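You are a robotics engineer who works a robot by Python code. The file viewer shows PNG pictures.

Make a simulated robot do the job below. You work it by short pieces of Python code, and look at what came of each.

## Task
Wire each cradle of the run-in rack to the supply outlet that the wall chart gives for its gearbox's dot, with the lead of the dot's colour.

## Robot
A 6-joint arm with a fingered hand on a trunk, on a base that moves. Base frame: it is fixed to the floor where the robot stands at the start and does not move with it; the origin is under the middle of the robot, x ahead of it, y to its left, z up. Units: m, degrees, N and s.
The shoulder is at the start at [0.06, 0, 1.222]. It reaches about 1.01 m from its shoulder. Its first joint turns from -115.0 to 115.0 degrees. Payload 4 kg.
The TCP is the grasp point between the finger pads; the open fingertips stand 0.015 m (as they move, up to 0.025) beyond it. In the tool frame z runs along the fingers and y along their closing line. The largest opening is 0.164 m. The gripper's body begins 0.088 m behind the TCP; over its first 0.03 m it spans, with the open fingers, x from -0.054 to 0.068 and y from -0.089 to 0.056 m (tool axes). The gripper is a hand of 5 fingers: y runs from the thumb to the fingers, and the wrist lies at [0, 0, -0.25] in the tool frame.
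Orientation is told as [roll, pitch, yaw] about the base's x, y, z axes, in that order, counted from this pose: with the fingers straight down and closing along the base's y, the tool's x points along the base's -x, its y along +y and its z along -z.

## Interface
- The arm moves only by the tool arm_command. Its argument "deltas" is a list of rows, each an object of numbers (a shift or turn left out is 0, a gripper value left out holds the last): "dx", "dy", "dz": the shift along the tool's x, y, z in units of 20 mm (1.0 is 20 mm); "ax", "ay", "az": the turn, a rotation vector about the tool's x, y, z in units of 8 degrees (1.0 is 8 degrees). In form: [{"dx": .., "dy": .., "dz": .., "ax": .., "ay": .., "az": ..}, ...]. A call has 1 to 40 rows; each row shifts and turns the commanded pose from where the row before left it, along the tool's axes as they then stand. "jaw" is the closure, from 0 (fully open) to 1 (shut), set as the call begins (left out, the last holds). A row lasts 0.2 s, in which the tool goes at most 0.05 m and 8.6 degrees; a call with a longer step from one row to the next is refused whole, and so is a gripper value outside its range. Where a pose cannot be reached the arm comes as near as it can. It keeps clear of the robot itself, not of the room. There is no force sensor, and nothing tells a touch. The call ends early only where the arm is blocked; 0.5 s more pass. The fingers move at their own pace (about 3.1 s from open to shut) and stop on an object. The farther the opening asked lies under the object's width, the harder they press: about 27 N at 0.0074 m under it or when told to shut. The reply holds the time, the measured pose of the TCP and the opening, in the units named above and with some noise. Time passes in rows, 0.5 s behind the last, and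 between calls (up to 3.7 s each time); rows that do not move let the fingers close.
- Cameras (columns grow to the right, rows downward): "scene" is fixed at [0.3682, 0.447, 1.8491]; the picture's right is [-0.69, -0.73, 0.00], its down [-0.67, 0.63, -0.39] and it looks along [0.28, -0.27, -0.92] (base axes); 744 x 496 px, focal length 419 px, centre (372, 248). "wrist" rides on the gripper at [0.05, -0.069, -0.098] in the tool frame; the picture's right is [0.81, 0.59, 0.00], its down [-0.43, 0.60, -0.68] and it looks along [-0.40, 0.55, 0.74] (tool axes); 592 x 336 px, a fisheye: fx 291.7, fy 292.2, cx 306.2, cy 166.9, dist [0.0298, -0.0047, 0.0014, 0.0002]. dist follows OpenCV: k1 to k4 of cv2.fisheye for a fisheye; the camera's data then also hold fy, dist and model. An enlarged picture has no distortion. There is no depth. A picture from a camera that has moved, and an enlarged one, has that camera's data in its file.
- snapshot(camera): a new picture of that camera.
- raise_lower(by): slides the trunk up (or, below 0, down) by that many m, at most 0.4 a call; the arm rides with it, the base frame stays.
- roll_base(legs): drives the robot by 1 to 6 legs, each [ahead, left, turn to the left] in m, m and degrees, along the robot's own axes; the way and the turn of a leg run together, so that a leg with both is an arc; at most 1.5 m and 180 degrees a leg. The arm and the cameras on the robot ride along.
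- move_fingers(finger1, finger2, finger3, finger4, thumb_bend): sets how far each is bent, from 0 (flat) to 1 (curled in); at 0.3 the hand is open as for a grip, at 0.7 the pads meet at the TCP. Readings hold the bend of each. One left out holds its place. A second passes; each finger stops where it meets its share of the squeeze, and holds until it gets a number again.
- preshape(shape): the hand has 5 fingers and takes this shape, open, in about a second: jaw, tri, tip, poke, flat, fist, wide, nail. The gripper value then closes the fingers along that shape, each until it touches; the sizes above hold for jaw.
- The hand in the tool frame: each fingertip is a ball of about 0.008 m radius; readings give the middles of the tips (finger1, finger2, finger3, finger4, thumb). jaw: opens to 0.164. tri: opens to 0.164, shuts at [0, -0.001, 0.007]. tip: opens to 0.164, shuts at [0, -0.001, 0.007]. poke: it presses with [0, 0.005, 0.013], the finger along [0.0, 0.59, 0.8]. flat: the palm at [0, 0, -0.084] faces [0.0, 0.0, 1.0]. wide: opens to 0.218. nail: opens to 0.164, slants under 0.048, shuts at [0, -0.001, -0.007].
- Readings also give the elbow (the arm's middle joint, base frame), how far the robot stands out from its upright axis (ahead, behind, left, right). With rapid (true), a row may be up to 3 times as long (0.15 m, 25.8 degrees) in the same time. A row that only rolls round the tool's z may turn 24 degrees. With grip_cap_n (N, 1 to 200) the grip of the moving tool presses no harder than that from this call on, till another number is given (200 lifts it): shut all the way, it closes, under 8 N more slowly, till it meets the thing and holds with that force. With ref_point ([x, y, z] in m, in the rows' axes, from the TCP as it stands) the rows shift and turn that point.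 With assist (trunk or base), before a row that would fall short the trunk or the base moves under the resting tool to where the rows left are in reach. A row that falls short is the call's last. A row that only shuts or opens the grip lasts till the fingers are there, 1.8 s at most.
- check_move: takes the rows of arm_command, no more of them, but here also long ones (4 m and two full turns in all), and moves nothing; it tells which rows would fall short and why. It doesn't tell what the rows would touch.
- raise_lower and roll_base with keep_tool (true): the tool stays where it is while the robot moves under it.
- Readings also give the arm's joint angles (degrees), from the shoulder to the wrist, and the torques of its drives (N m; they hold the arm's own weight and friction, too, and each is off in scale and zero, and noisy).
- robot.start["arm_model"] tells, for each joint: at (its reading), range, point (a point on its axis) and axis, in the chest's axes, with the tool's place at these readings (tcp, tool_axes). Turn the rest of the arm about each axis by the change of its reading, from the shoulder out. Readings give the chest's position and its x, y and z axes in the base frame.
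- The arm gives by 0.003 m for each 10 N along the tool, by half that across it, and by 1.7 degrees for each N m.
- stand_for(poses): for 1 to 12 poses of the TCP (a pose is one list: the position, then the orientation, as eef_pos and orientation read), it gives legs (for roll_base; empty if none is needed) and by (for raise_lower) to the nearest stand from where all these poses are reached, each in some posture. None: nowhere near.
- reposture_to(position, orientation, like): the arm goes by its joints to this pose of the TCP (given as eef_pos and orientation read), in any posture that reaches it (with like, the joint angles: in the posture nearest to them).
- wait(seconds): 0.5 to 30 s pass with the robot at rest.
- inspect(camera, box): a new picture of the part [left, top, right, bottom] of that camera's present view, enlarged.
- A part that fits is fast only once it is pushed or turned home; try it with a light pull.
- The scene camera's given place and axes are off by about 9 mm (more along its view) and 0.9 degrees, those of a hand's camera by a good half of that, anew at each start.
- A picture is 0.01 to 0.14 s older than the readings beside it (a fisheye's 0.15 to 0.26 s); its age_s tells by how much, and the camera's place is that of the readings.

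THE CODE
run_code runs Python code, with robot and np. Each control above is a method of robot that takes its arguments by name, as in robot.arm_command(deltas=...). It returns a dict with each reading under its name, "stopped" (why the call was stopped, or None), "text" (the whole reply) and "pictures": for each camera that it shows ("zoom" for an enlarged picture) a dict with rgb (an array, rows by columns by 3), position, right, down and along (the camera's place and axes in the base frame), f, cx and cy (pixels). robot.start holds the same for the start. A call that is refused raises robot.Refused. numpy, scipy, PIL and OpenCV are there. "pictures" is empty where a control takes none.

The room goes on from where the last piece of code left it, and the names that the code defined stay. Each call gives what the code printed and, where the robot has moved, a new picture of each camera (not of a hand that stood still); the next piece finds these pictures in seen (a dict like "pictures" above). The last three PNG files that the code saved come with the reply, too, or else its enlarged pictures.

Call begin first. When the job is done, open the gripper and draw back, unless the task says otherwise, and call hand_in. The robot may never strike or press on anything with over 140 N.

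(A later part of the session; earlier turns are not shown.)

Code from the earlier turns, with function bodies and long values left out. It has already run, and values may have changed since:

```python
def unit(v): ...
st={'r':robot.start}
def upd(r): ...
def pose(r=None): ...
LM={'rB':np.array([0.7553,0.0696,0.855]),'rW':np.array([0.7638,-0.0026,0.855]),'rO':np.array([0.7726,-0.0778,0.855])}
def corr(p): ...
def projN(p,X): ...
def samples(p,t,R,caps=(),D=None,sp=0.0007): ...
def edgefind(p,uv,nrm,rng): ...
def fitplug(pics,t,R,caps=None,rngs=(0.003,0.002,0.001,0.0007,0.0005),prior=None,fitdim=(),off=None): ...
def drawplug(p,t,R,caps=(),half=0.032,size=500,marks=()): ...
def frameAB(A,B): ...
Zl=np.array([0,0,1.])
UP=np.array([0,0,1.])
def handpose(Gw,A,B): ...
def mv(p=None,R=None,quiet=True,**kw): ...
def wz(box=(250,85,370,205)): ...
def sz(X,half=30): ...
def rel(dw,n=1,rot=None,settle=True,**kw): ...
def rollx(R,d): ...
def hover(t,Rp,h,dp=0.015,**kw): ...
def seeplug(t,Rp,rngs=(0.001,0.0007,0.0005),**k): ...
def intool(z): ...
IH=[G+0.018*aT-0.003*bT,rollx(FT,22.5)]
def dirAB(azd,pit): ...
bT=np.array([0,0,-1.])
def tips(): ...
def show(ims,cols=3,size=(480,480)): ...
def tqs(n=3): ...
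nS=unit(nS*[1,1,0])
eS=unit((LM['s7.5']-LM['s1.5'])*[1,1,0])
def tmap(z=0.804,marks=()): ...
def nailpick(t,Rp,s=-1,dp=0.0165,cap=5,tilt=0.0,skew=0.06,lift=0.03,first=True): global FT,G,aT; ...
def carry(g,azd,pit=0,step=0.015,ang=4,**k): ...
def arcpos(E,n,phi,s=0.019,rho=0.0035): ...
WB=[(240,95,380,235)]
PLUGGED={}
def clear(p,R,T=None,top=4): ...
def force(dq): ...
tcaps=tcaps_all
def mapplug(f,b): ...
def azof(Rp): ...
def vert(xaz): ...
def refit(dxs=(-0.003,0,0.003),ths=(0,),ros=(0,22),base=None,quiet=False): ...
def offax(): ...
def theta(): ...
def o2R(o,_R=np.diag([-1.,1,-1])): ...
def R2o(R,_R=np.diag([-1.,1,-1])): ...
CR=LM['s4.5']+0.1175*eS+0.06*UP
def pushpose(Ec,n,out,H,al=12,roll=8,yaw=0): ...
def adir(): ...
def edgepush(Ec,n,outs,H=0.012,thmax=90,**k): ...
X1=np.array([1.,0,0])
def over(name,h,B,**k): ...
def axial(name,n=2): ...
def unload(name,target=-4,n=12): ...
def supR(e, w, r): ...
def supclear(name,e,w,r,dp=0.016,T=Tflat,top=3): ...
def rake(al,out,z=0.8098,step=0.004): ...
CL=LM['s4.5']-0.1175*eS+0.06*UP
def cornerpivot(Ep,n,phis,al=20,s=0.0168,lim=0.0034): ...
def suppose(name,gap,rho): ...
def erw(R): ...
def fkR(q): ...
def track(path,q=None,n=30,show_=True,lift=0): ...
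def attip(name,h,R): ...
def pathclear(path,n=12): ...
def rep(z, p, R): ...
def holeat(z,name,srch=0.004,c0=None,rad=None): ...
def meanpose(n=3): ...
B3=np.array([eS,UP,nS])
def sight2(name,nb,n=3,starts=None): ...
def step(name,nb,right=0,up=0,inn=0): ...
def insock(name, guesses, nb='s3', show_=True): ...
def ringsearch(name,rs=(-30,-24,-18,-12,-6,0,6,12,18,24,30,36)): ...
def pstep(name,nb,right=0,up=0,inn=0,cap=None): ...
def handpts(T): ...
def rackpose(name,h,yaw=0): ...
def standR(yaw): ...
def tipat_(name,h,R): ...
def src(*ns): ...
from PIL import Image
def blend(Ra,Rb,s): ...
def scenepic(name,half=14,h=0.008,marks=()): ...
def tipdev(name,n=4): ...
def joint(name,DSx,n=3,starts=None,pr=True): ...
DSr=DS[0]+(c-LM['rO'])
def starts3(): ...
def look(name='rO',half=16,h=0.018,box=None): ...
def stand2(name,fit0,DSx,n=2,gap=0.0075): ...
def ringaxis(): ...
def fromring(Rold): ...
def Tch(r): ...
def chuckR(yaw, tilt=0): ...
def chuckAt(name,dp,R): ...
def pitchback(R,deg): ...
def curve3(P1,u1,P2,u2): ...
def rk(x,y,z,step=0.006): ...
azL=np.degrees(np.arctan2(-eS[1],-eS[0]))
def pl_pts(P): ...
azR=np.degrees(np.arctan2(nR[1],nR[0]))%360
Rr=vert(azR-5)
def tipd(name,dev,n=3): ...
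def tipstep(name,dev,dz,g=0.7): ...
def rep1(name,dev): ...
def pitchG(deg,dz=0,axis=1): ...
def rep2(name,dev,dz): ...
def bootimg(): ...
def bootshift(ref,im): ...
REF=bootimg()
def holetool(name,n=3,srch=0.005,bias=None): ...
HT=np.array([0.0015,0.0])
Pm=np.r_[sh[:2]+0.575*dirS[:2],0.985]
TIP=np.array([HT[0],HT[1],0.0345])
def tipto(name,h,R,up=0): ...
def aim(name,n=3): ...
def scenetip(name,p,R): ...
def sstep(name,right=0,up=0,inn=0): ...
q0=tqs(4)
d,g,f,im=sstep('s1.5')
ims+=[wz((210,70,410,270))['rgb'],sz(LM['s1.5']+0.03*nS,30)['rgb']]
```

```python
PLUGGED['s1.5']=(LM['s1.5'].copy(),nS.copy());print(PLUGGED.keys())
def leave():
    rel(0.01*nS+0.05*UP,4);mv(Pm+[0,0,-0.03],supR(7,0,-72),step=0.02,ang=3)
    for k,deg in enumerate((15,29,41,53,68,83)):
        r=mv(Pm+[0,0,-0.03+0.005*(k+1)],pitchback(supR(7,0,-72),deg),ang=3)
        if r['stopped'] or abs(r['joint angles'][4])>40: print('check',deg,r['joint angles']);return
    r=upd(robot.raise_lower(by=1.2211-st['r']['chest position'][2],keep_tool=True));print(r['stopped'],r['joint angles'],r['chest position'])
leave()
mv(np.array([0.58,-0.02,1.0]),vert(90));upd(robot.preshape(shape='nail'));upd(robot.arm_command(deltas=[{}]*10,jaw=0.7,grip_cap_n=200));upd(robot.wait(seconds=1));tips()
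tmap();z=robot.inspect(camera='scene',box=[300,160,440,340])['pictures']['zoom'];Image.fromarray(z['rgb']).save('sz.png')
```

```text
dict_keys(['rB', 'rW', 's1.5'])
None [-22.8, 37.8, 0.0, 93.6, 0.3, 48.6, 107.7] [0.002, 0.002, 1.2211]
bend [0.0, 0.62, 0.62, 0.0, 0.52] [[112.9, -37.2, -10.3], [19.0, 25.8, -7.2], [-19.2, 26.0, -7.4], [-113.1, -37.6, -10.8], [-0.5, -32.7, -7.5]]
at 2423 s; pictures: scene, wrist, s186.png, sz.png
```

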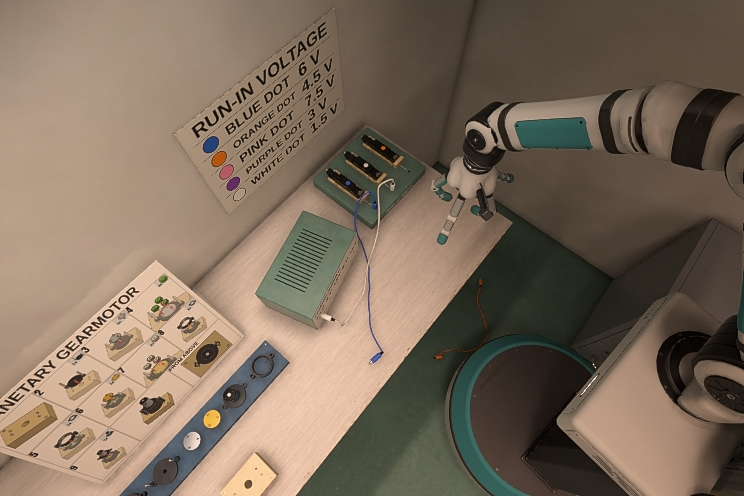

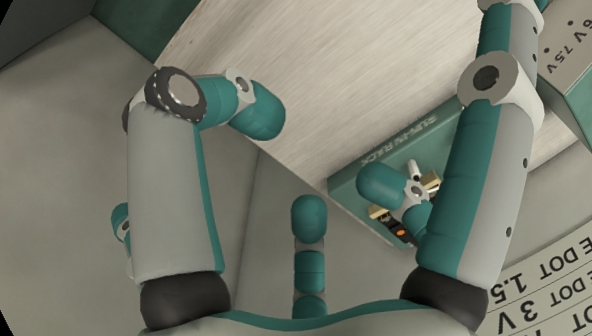

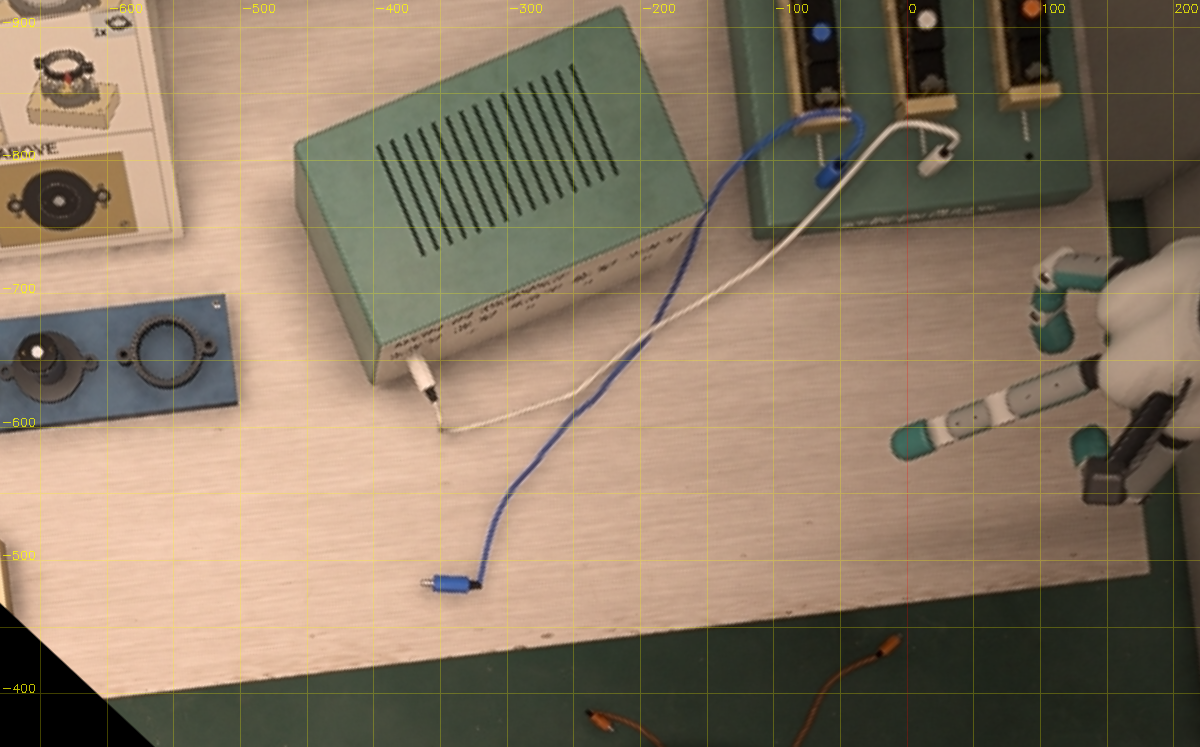

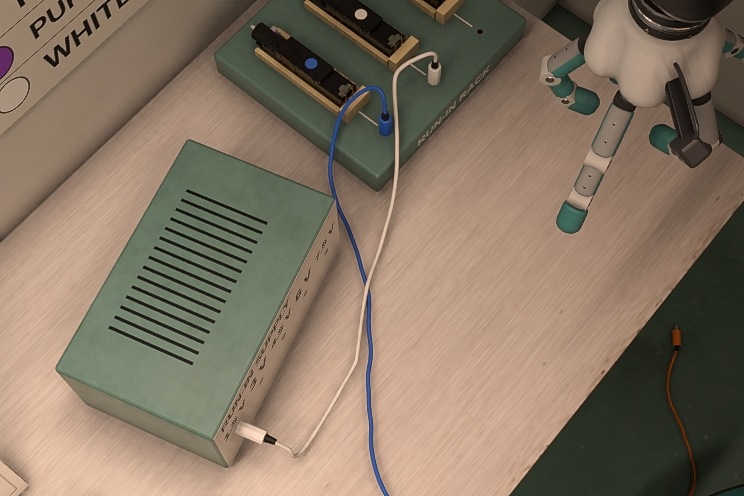

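```python
Gn=np.array([0,-0.002,-0.0075]);WB[0]=(245,105,385,245)
t,Rp=mapplug((433,584),(470,585));print(np.round(t,4),azof(Rp))
mv(np.array([0.53,0.15,1.0]),vert(180));mv(np.array([0.49,0.33,0.96]),vert(268));print(st['r']['joint angles'])
aT=unit([-1,-0.06,0]);FT=frameAB(aT,bT);G=np.array([0,-0.0012,-0.007])
hover(t,Rp,0.87,dp=0.017,jaw=0.7,grip_cap_n=200);upd(robot.wait(seconds=0.5));t,Rp,im=seeplug(t,Rp,da=0.008,dl=0.006,dy=10);print(np.round(t,4),azof(Rp))
ims=nailpick(t,Rp,s=-1,dp=0.017)
aT=np.array([-1.,0,0]);FT=frameAB(aT,bT);G=Gn.copy()
show([im]+ims+[refit()],cols=4,size=(450,450))
```

```text
[0.482  0.3553 0.8052] 88.45184230102198
[-37.3, 35.8, 0.0, 101.9, 0.1, 42.4, -140.9]
[0.4825 0.3538 0.8052] 87.17318161882903
  off [0.2 0.4 0. ] [0.4817 0.3367 0.8216]
[0.4809 0.3362 0.8098] [ 0.22 -0.17  0.01  0.07  0.02  0.    0.01] [-9.7, -6.3, -8.3, -10.6, -6.9]
[0.4821 0.3354 0.8095] [ 0.2  -0.12  0.14  0.09  0.02 -0.02  0.02] [-9.7, -6.3, -8.3, -10.6, -6.9]
[0.4823 0.3362 0.8076] [-0.18 -0.15  0.06  0.29  0.02 -0.01  0.02] [-9.7, -6.7, -8.3, -10.6, -6.9]
[0.4816 0.3359 0.8075] [ 0.36  1.4  -0.12  0.7   0.03  0.02 -0.05] [-9.7, -8.4, -8.3, -10.6, -7.8]
opening 0.0126
 [0.4816 0.3354 0.8353] [0.77, -23.9, -0.59, -4.45, 0.02, -0.03, -0.25] bend [0.16, 0.73, 0.73, 0.15, 0.61] [[100.1, -32.8, -0.5], [7.2, 10.1, -7.4], [-7.4, 11.6, -8.3], [-102.0, -32.6, -1.3], [-0.2, -13.4, -8.0]]
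front [-18.5  -3.5  -7.1] tip [-27.5  -4.3  -7. ] axis [-0.996 -0.094  0.009] theta 0.5 | pinch from front 18.6 off -0.2 sc 5.8
front [-18.5  -3.5  -7. ] tip [-27.5  -4.3  -7. ] axis [-0.996 -0.094  0.01 ] theta 0.6 | grip from front 18.6 axis off [-0.   0.3  0.3] sc 5.8
at 2453 s; pictures: scene, wrist, s187.png
```

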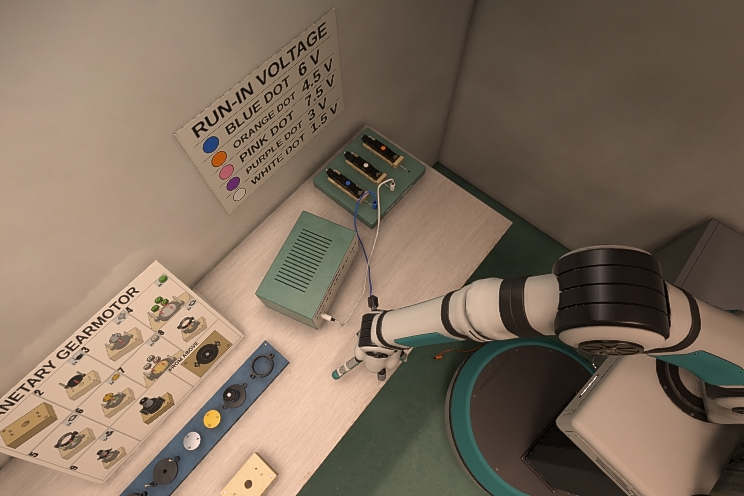

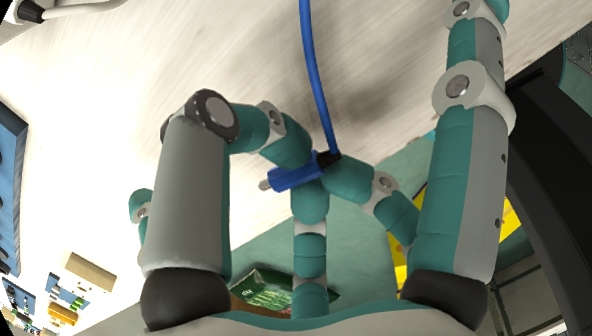

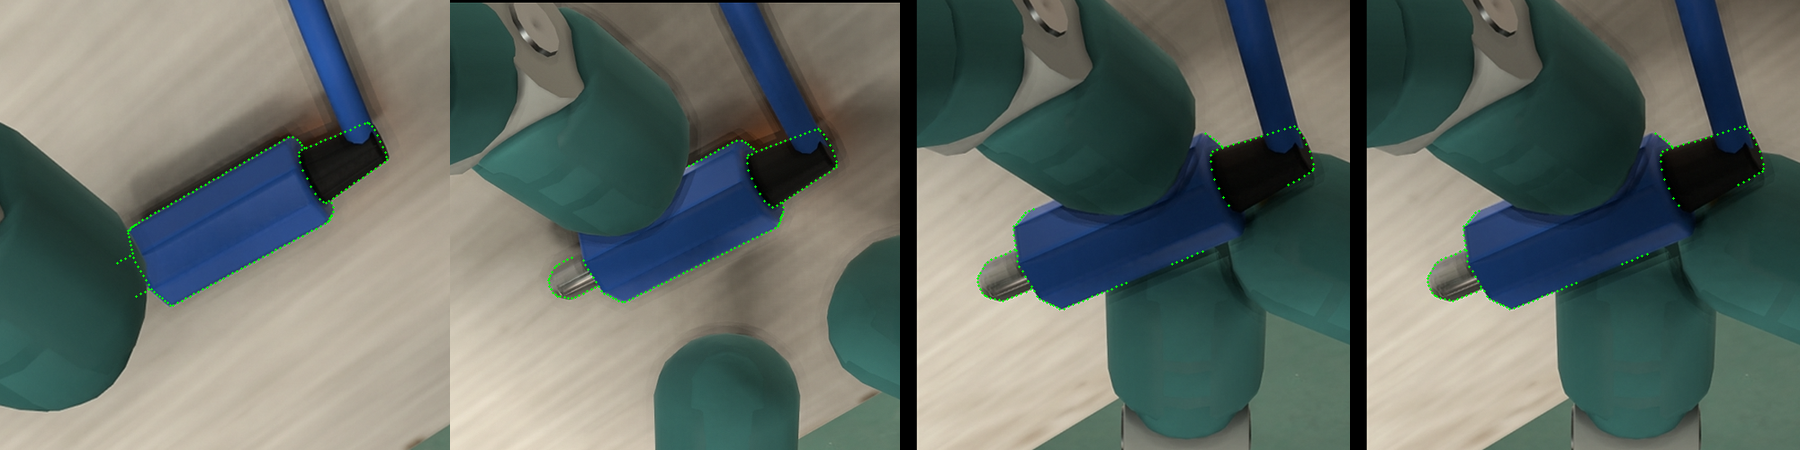

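```python
sB=0.0150;EL2=CL-0.0042*nS
for phi in (10,30,50): print(phi,clear(*handpose(arcpos(EL2,-eS,phi,s=sB,rho=0.003),*dirAB(azL,19)),top=3))
P5=handpose(arcpos(EL2,-eS,8,s=sB,rho=0.003)+[0,0,0.02],*dirAB(azL,19))
path=[handpose(np.array(g),*dirAB(a_,pt_)) for g,a_,pt_ in (((0.51,0.33,0.89),92,0),((0.555,0.36,0.935),105,14))]+[P5]
track(path);print(pathclear(path))
for P in path[:2]: mv(*P,step=0.012,ang=4)
upd(robot.wait(seconds=0.5));im=refit(dxs=(0,),ros=(0,));show([im,robot.inspect(camera='scene',box=[300,160,440,340])['pictures']['zoom']['rgb']],size=(560,560))
```

```text
10 [('f2-supply', 1.7), ('th-supply', 5.4), ('f3-supply', 14.2)]
30 [('f2-supply', 0.9), ('th-supply', 4.5), ('f1-supply', 11.3)]
50 [('f2-supply', -0.7), ('th-supply', 2.0), ('f1-supply', 6.6)]
[ -36.   46.   97.    0.   37. -146.]  wrist range [  -1.   30. -146.] [   0.   37. -141.] err 0.0
[ -41.   52.   79.  -15.   56. -145.]  wrist range [ -15.   37. -146.] [   0.   56. -144.] err 0.0
[ -42.   68.   49.  -19.   70. -153.]  wrist range [ -19.   56. -153.] [ -15.   70. -145.] err 0.0
[('f4-table', 17.9), ('thk-supply', 46.3), ('th-supply', 14.4)]
front [-18.9  -3.6  -7.1] tip [-27.9  -4.5  -7.4] axis [-0.994 -0.102 -0.031] theta -1.8 | grip from front 19.0 axis off [-0.1  0.4  0.9] sc 6.3
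at 2456 s; pictures: scene, wrist, s188.png
```

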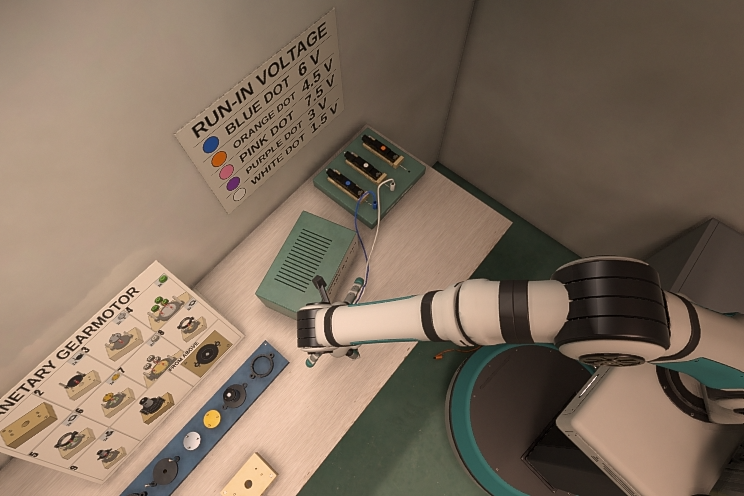

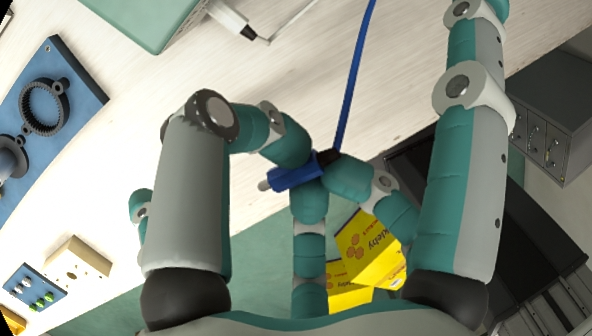

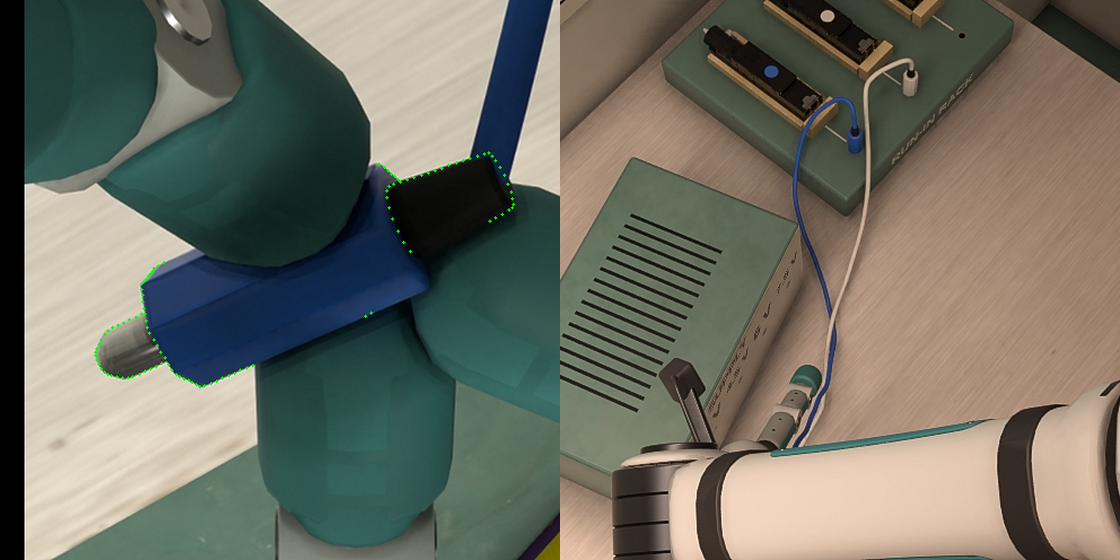

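```python
sB=0.0148;EL2=CL-0.0052*nS
mv(*handpose(arcpos(EL2,-eS,8,s=sB,rho=0.003)+[0,0,0.022]+0.02*nS,*dirAB(azL,19)),step=0.01,ang=4)
mv(*handpose(arcpos(EL2,-eS,8,s=sB,rho=0.003)+[0,0,0.02],*dirAB(azL,19)),step=0.006);carry(arcpos(EL2,-eS,8,s=sB,rho=0.003)+[0,0,0.005],azL,19,step=0.003)
q0=tqs(3);im=refit(dxs=(0,),ros=(0,))
ims=cornerpivot(EL2,-eS,[10,19,27,34],al=19,s=sB)
show([im]+ims,cols=5,size=(360,360))
```

```text
front [-19.1  -3.3  -5.9] tip [-28.1  -4.2  -5.8] axis [-0.995 -0.103  0.013] theta 0.8 | grip from front 19.2 axis off [-0.1  0.7  1.3] sc 6.2
10 [-0.1  0.3  0.7] 0.0118 front [-19.3  -4.   -5.2] tip [-28.2  -5.3  -4.9] axis [-0.989 -0.145  0.041] theta 2.4 | grip from front 19.5 axis off [-0.1  0.9  1.5] sc 6.5
19 [-0.5  0.1  1. ] 0.0126 front [-19.2  -4.3  -2.9] tip [-27.9  -5.8  -1.1] axis [-0.967 -0.172  0.189] theta 10.9 | grip from front 19.8 axis off [-0.   1.1  0.9] sc 6.0
27 [-0.4  0.5  0.8] 0.0121 front [-19.   -4.5   0.3] tip [-27.3  -6.1   3.3] axis [-0.925 -0.186  0.331] theta 19.4 | grip from front 20.6 axis off [0.1 1.4 1. ] sc 5.6
34 [-0.   0.5  1.2] 0.012 front [-18.8  -5.    1. ] tip [-27.   -6.8   4.3] axis [-0.908 -0.206  0.365] theta 21.4 | grip from front 20.8 axis off [0.1 1.3 0.9] sc 5.6
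bend [0.23, 0.73, 0.73, 0.15, 0.61] [[93.5, -31.4, 1.5], [7.9, 10.7, -8.4], [-7.6, 10.1, -8.1], [-102.0, -33.1, -1.7], [-0.2, -13.4, -8.0]]
at 2472 s; pictures: scene, wrist, s189.png
```

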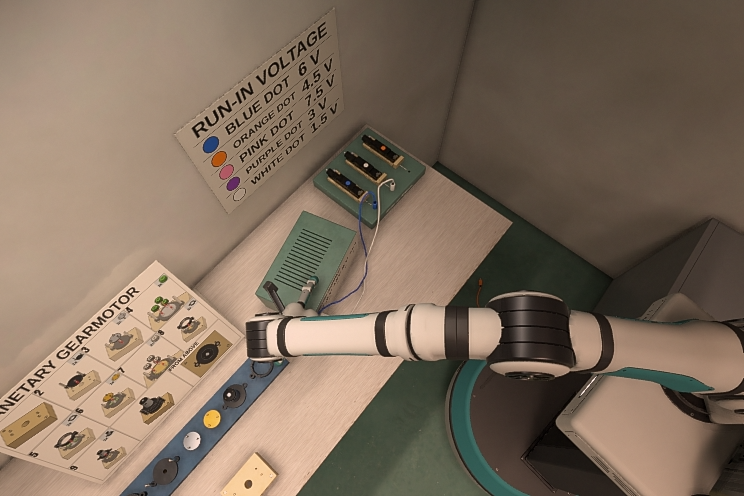

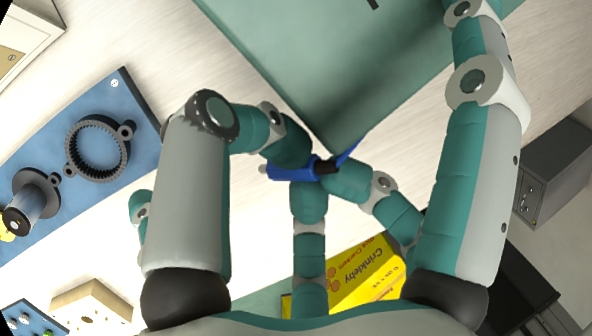

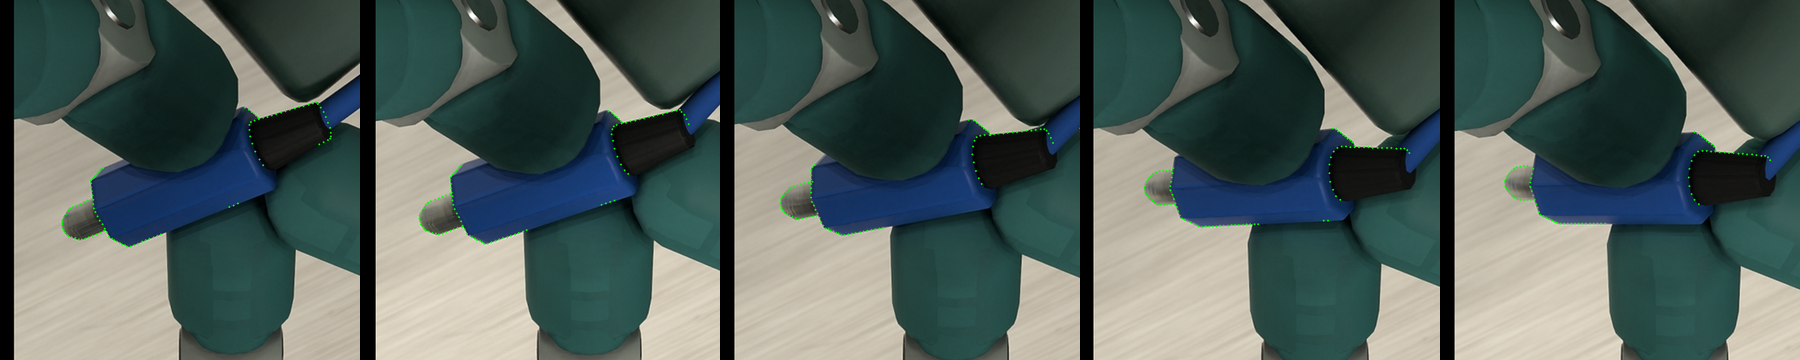

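```python
ims=[]
for phi in (39,44,49,53):
    ims+=cornerpivot(CL-0.006*nS,-eS,[phi],al=19,s=0.0142)
    if (IH[0]-G)@IH[1][:,0]>0.0218 or theta()>34 or np.linalg.norm(offax())>0.003: break
show(ims,cols=4,size=(450,450))
```

```text
39 [-1.4  1.2  0.9] 0.0119 front [-18.2  -5.6   1.9] tip [-26.   -7.7   5.8] axis [-0.868 -0.241  0.435] theta 25.8 | grip from front 20.7 axis off [-0.2  1.4  0.4] sc 5.5
bend [0.23, 0.73, 0.73, 0.15, 0.61] [[93.0, -29.8, 2.5], [7.9, 10.7, -8.4], [-7.6, 10.1, -8.1], [-102.0, -33.1, -1.7], [0.0, -11.9, -7.9]]
44 [-2.5  2.5  0.8] 0.0123 front [-18.3  -5.5   3.1] tip [-25.9  -7.6   7.5] axis [-0.843 -0.228  0.487] theta 29.2 | grip from front 21.4 axis off [-0.3  1.3  0.2] sc 5.7
bend [0.23, 0.74, 0.74, 0.15, 0.61] [[93.0, -29.8, 2.5], [7.1, 9.8, -9.2], [-7.4, 9.5, -9.2], [-102.0, -33.1, -1.7], [-0.5, -13.8, -8.1]]
49 [-0.7  0.8  1.2] 0.0117 front [-17.7  -5.4   4.9] tip [-24.9  -7.4   9.9] axis [-0.802 -0.227  0.552] theta 33.5 | grip from front 21.8 axis off [-0.2  1.6  0.4] sc 5.5
bend [0.21, 0.73, 0.73, 0.15, 0.61] [[95.6, -30.9, 2.1], [7.1, 9.8, -7.5], [-7.8, 9.2, -7.8], [-101.3, -33.2, -1.3], [-0.5, -13.8, -8.1]]
53 [-2.6  1.8  1.5] 0.012 front [-17.6  -5.5   5.9] tip [-24.5  -7.8  11.3] axis [-0.763 -0.249  0.596] theta 36.6 | grip from front 22.3 axis off [-0.6  2.   0.1] sc 6.0
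bend [0.23, 0.74, 0.73, 0.18, 0.61] [[94.0, -29.6, 3.3], [6.3, 11.0, -8.9], [-7.8, 9.2, -7.8], [-97.9, -31.6, 1.7], [-0.5, -13.8, -8.1]]
at 2479 s; pictures: scene, wrist, s190.png
```

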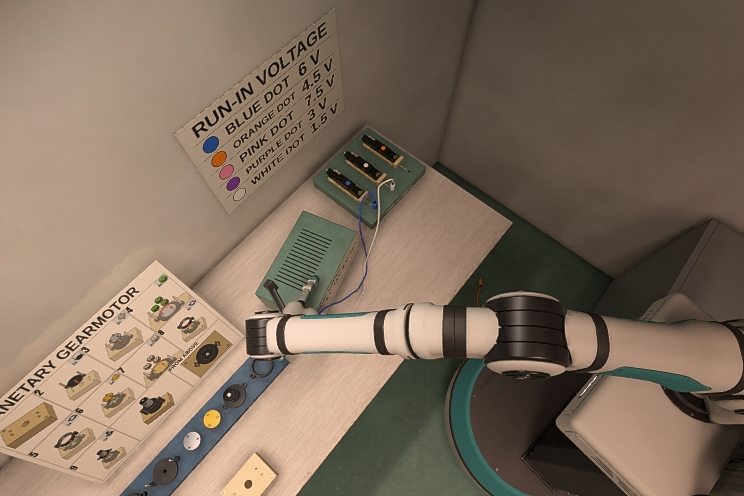

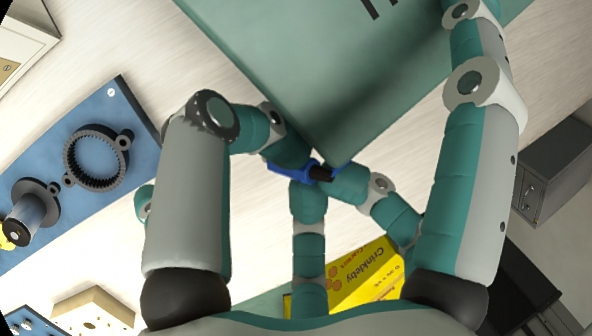

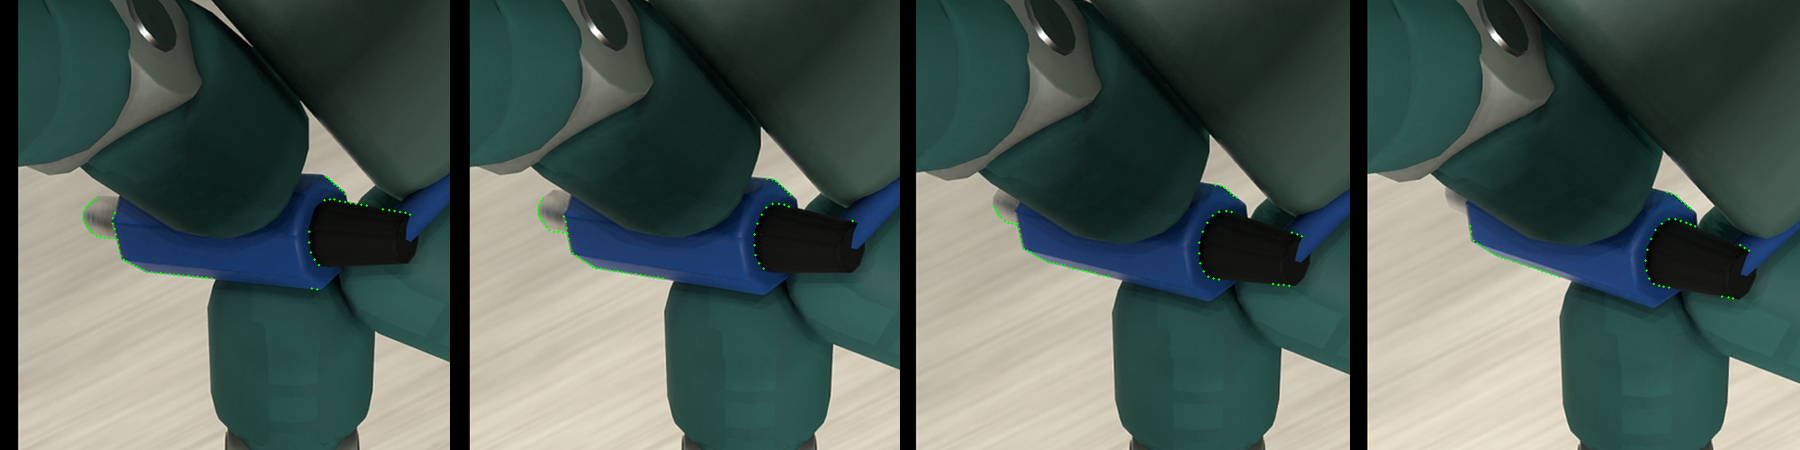

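```python
rel(-0.008*eS+0.003*UP,4);rel([0,0,0.03],4);rel(0.03*nS,4);upd(robot.wait(seconds=0.5));im=refit(dxs=(0,),ros=(0,));tips()
for off_,yw in ((0.0135,-18),(0.016,-12),(0.016,-6),(0.014,-6)):
  Ec=CR-off_*eS;kw2=dict(roll=8,yaw=yw);print(off_,yw)
  for o in (0.024,0.016,0.008):
    P=pushpose(Ec,nS,o,0.0135,**kw2);tp,fr=pl_pts(P);print('  ',o,clear(*P,top=2),'tip',np.round(1000*B3@(tp-CR),1),'front',np.round(1000*B3@(fr-CR),1))
show([im])
```

```text
front [-17.9  -5.3   4.8] tip [-25.1  -7.3   9.8] axis [-0.805 -0.222  0.55 ] theta 33.4 | grip from front 21.9 axis off [-0.2  1.6  0.3] sc 5.9
bend [0.23, 0.73, 0.73, 0.21, 0.61] [[93.7, -30.3, 2.4], [7.2, 10.2, -8.4], [-7.8, 9.2, -7.8], [-95.4, -30.7, 1.9], [-0.5, -13.8, -8.1]]
0.0135 -18
   0.024 [('f3-supply', 6.5), ('th-supply', 20.2)] tip [-4.3 -9.2  5.1] front [-7.4 -2.6 10.4]
   0.016 [('f3-supply', 4.7), ('th-supply', 13.2)] tip [-4.3 -9.2 -2.9] front [-7.4 -2.6  2.4]
   0.008 [('f3-supply', 3.9), ('th-supply', 7.0)] tip [ -4.3  -9.2 -10.9] front [-7.4 -2.6 -5.6]
0.016 -12
   0.024 [('f3-supply', 6.9), ('f4-supply', 19.0)] tip [-8.9 -9.2  4.2] front [-11.4  -2.6   9.8]
   0.016 [('f3-supply', 4.9), ('th-supply', 12.2)] tip [-8.9 -9.2 -3.8] front [-11.4  -2.6   1.8]
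   0.008 [('f3-supply', 3.9), ('th-supply', 6.2)] tip [ -8.9  -9.2 -11.8] front [-11.4  -2.6  -6.2]
0.016 -6
   0.024 [('f3-supply', 7.4), ('f4-supply', 10.1)] tip [-11.   -9.2   3.6] front [-12.9  -2.6   9.4]
   0.016 [('f3-supply', 5.2), ('f4-supply', 10.1)] tip [-11.   -9.2  -4.4] front [-12.9  -2.6   1.4]
   0.008 [('f3-supply', 3.9), ('th-supply', 5.5)] tip [-11.   -9.2 -12.4] front [-12.9  -2.6  -6.6]
0.014 -6
   0.024 [('f3-supply', 7.4), ('f4-supply', 12.1)] tip [-9.  -9.2  3.6] front [-10.9  -2.6   9.4]
   0.016 [('f3-supply', 5.2), ('th-supply', 11.2)] tip [-9.  -9.2 -4.4] front [-10.9  -2.6   1.4]
   0.008 [('f3-supply', 3.9), ('th-supply', 5.5)] tip [ -9.   -9.2 -12.4] front [-10.9  -2.6  -6.6]
at 2485 s; pictures: scene, wrist, s191.png
```

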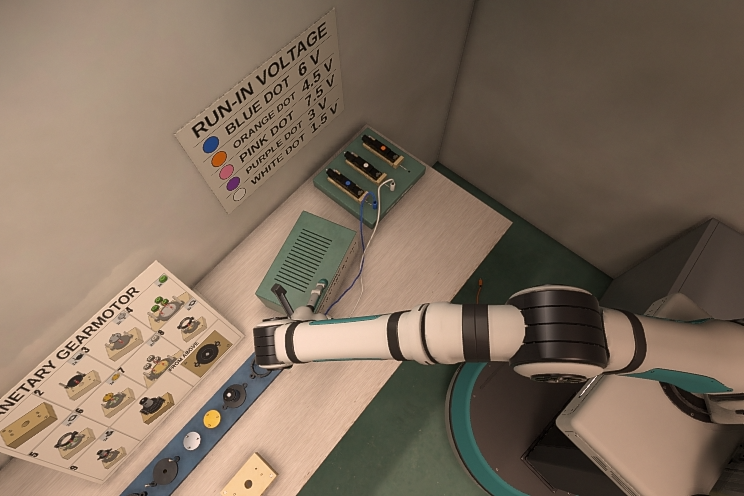

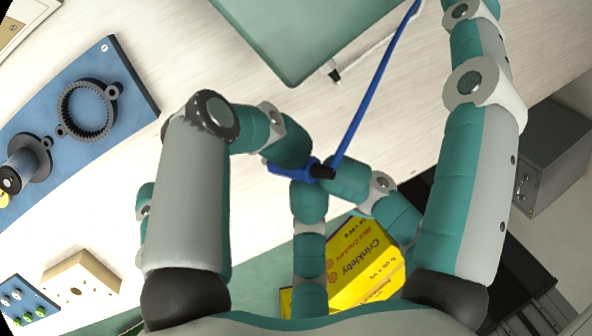

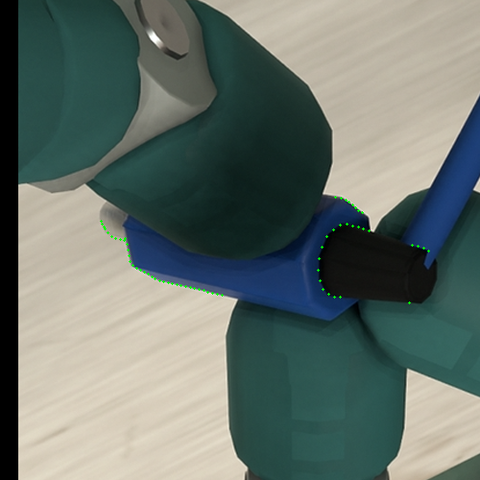

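```python
Ec=CR-0.0155*eS;kw2=dict(roll=8,yaw=-6);Pst=pushpose(Ec,nS,0.034,0.0135,**kw2)
path=[handpose(np.array([0.59,0.35,0.97]),*dirAB(95,12)),handpose(np.array([0.62,0.25,0.98]),*dirAB(45,12)),(Pst[0]+[0,0,0.035]+0.005*nS,Pst[1])]
print(pathclear(path+[Pst]))
for P in path: mv(*P,step=0.012,ang=4)
mv(*Pst,step=0.006);mv(*pushpose(Ec,nS,0.025,0.0135,**kw2),step=0.003);q0=tqs(3);im=refit(dxs=(0,),ros=(0,))
ims=edgepush(Ec,nS,[0.021,0.0185,0.016,0.0135],H=0.0135,thmax=56,**kw2)
show([im]+ims,cols=5,size=(360,360))
```

```text
[('th-supply', 21.9), ('f4-supply', 21.8), ('f4-supply', 10.2), ('f4-supply', 10.6)]
front [-17.9  -4.9   5.1] tip [-25.1  -6.7  10.2] axis [-0.803 -0.201  0.561] theta 34.1 | grip from front 22.0 axis off [-0.2  1.5  0.3] sc 4.5
0.021 [-0.8 -0.7 -0.3] 0.0115 front [-16.9  -5.1   6.1] tip [-23.8  -7.   11.6] axis [-0.765 -0.208  0.609] theta 37.5 | grip from front 21.9 axis off [-0.2  1.4  0.3] sc 4.9
0.0185 [-0.6 -0.5 -0.4] 0.0115 front [-15.5  -6.3   5.8] tip [-22.1  -8.2  11.7] axis [-0.731 -0.215  0.647] theta 40.3 | grip from front 20.9 axis off [-0.2  0.2 -0.2] sc 4.2
0.016 [-0.5 -0.5 -0.2] 0.0105 front [-12.9  -5.6   9.2] tip [-18.5  -7.2  16.1] axis [-0.622 -0.178  0.763] theta 49.7 | grip from front 21.4 axis off [0.4 0.3 0.4] sc 4.6
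0.0135 [ 0.  -0.  -0.5] 0.0098 front [-10.3  -4.6  13.6] tip [-14.7  -6.1  21.3] axis [-0.487 -0.169  0.857] theta 59.0 | grip from front 23.6 axis off [1.1 1.4 0.9] sc 4.1
stop
bend [0.18, 0.73, 0.73, 0.19, 0.62] [[99.5, -31.6, 0.1], [7.4, 10.0, -7.9], [-7.2, 9.4, -7.3], [-98.9, -32.3, -1.4], [-0.6, -13.3, -7.8]]
at 2504 s; pictures: scene, wrist, s192.png
```

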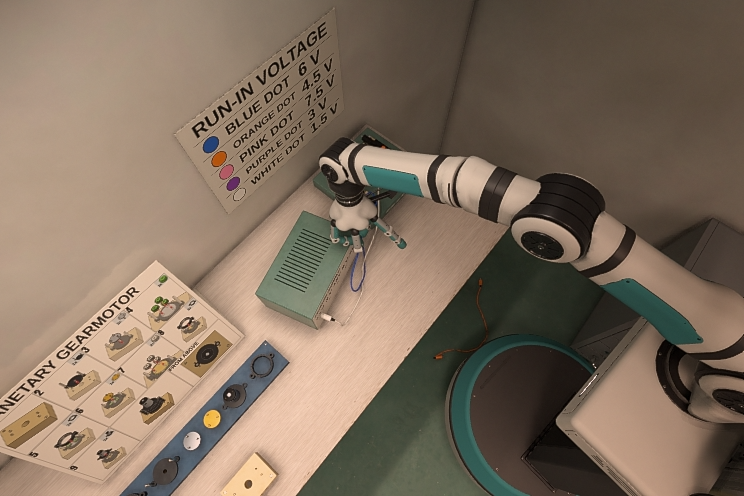

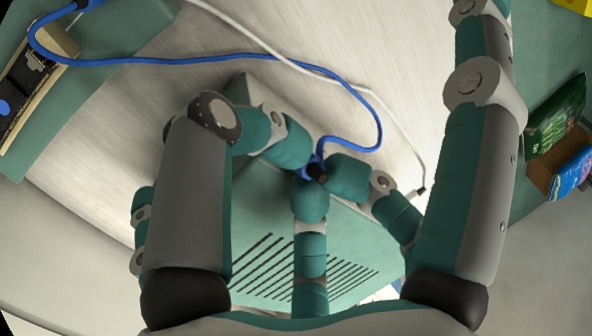

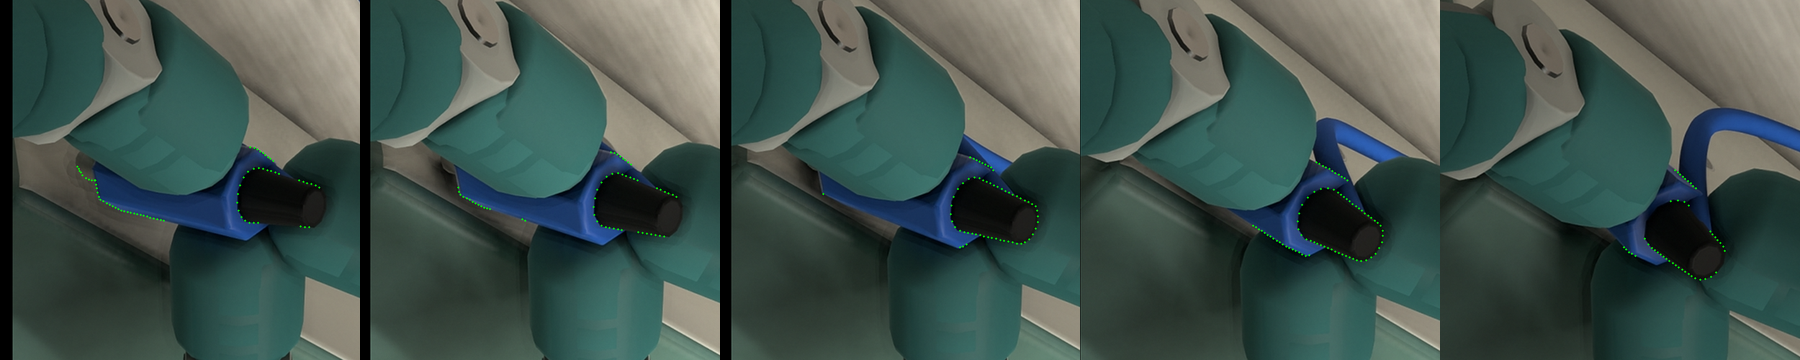

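```python
ims=edgepush(Ec,nS,[0.0115,0.0095,0.0078,0.0062],H=0.0145,thmax=77,**kw2)
show(ims,cols=4,size=(450,450))
```

```text
0.0115 [ 0.  -0.1 -0.5] 0.0098 front [-10.4  -4.8  13.8] tip [-14.8  -6.5  21.5] axis [-0.485 -0.187  0.855] theta 58.7 | grip from front 23.7 axis off [1.1 1.6 1. ] sc 4.5
0.0095 [-0.5 -0.1 -1.1] 0.0099 front [-8.1 -4.3 16.4] tip [-11.4  -6.   24.6] axis [-0.366 -0.195  0.91 ] theta 65.5 | grip from front 25.2 axis off [1.1 2.6 1. ] sc 4.7
0.0078 [-0.4 -0.1 -0.6] 0.01 front [-7.3 -4.4 16.2] tip [-10.4  -6.1  24.5] axis [-0.34  -0.192  0.921] theta 67.0 | grip from front 24.8 axis off [1.1 2.4 0.9] sc 4.5
0.0062 [-0.7 -0.3 -1.1] 0.0099 front [-3.4 -4.3 15.6] tip [-5.4 -5.6 24.3] axis [-0.219 -0.136  0.966] theta 75.1 | grip from front 23.4 axis off [1.7 0.9 0.5] sc 4.2
bend [0.23, 0.74, 0.73, 0.23, 0.62] [[93.9, -30.0, 2.9], [6.5, 9.7, -8.9], [-6.9, 10.7, -7.8], [-94.3, -30.7, 3.5], [-0.3, -12.9, -7.5]]
at 2512 s; pictures: scene, wrist, s193.png
```

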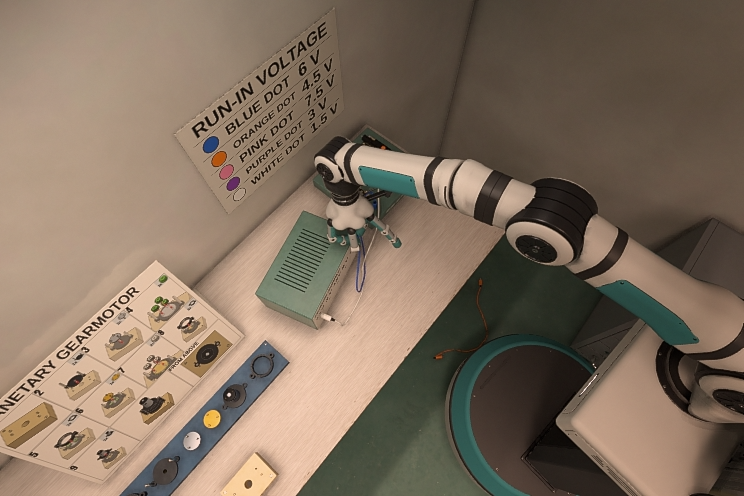

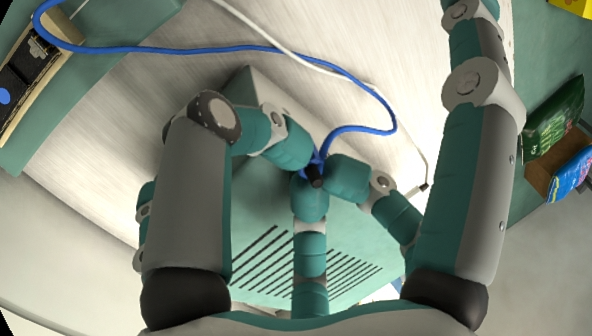

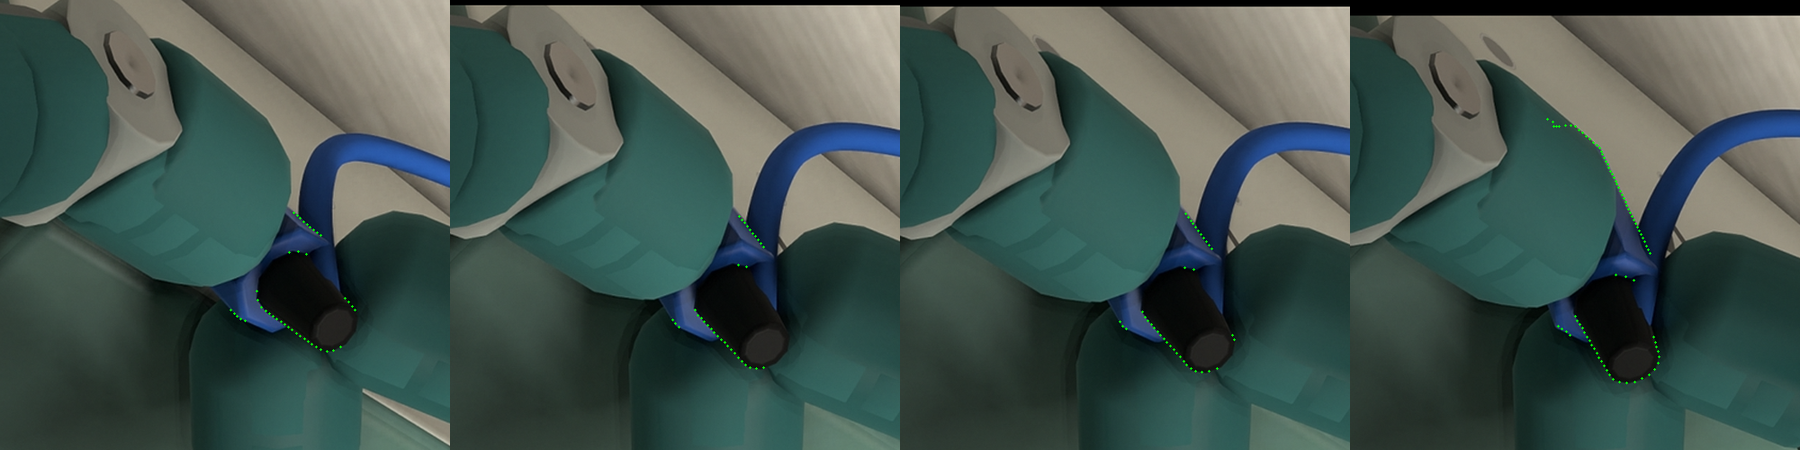

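```python
rel(0.008*nS,3);rel([0,0,0.035]+0.02*nS,5);im=refit(dxs=(0,),ros=(0,22))
path=[(np.array([0.665,0.10,0.96]),vert(azR)),(np.array([0.69,-0.02,0.95]),Rr)]
print(pathclear(path))
for P in path: mv(*P,step=0.008,ang=3)
upd(robot.wait(seconds=1));im2=refit(dxs=(0,),ros=(0,))
show([im,im2,robot.inspect(camera='scene',box=[310,140,470,300])['pictures']['zoom']['rgb']],size=(560,560))
```

```text
front [-1.5 -8.7 10.2] tip [-3.9 -9.9 18.8] axis [-0.267 -0.128  0.955] theta 72.8 | grip from front 18.2 axis off [ 3.4 -4.4  0.4] sc 3.5
[('f4-supply', 16.0), ('f4-plugrW', 62.6)]
front [-1.7 -8.3 10.7] tip [-4.1 -9.5 19.3] axis [-0.266 -0.129  0.955] theta 72.8 | grip from front 18.7 axis off [ 3.3 -3.9  0.4] sc 3.5
at 2523 s; pictures: scene, wrist, s194.png
```

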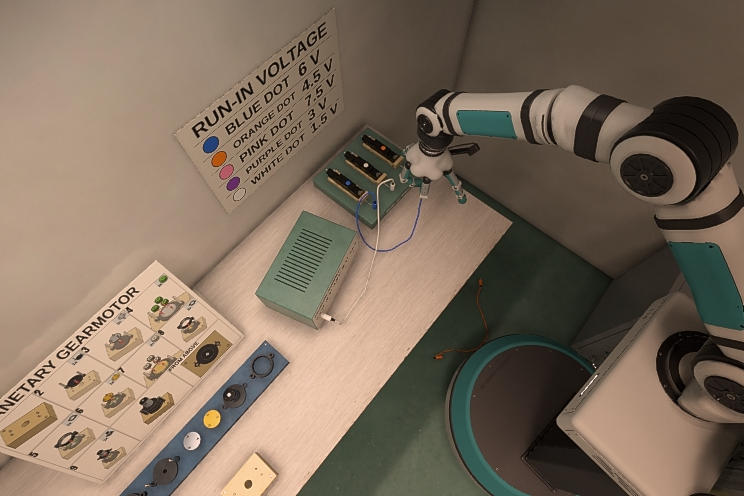

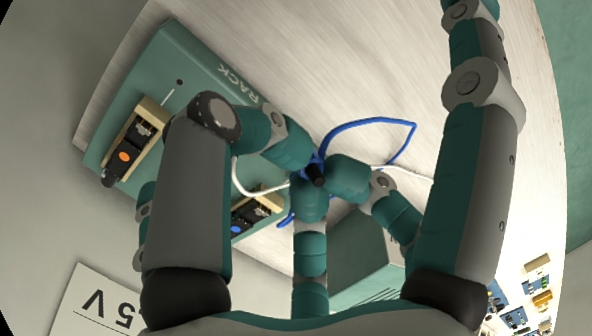

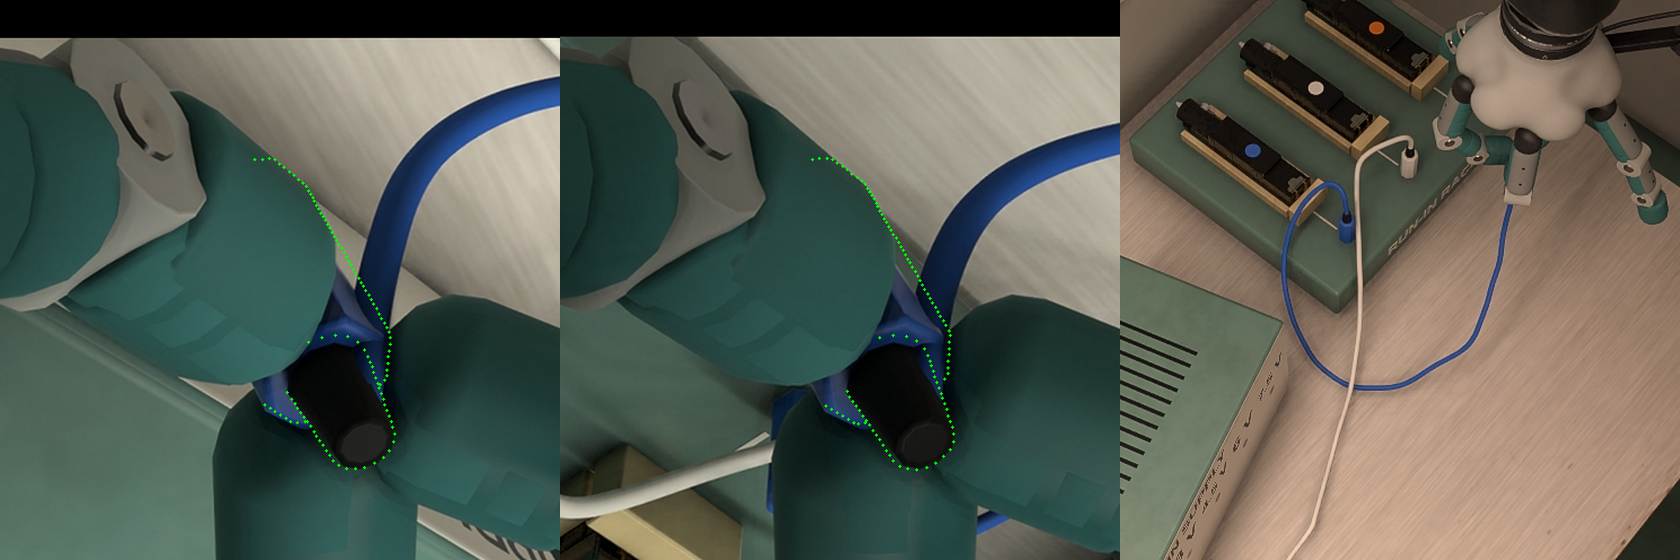

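```python
def joint2(starts,n=4,half=20,DSx=None):
    p,R=meanpose(n);zs_=dict(corr(sz(p+R@(G+0.008*Zl),half)));zs_['position']=np.array(zs_['position'])-(DSr if DSx is None else DSx)
    zw=rep(intool(wz(WB[0])),p,R);cp=[(p+R@a,p+R@b,r+0.0008) for a,b,r in tcaps()];best=None
    for t0_,R0_ in starts:
        t_,R_=fitplug([zw,zs_],p+R@t0_,R@R0_,[cp,cp],rngs=(0.0015,0.001,0.0007,0.0005,0.0004));sc=0
        for z in (zw,zs_):
            sm=samples(z,t_,R_,cp)
            if len(sm)>10: sc+=np.sqrt(edgefind(z,projN(z,t_+np.array([o[5] for o in sm])@R_.T),np.array([o[4] for o in sm]),2.5)[1]).mean()
        if best is None or sc>best[0]: best=(sc,t_,R_)
    sc,t_,R_=best;IH[:]=[R.T@(t_-p),R.T@R_]
    print('ih',np.round(1000*IH[0],1),np.round(IH[1][:,0],2),'grip %.1f'%((IH[0]-G)@IH[1][:,0]*1000),'off',np.round(1000*offax(),1),'sc %.1f'%sc)
    return [drawplug(zw,t_,R_,cp,half=0.028),drawplug(zs_,t_,R_,cp,half=0.028),zs_['rgb']]
def guess(a,dp,off=(0,0.001,0),ro=0): a=unit(a);return (G+np.array(off)+dp*a,rollx(frameAB(a,X1),ro))
mv(np.array([0.69,-0.02,0.95]),vert(152),ang=3);upd(robot.wait(seconds=0.5))
ims=joint2([guess(a,dp,ro=ro) for a in ([-0.25,-0.13,0.96],[-0.33,-0.13,0.93]) for dp in (0.022,0.0245) for ro in (0,22)])
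show(ims,size=(560,560))
```

```text
ih [-5.8 -2.1 14.9] [-0.32 -0.06  0.95] grip 23.0 off [1.5 1.3 0.6] sc 6.5
at 2528 s; pictures: scene, wrist, s195.png
```

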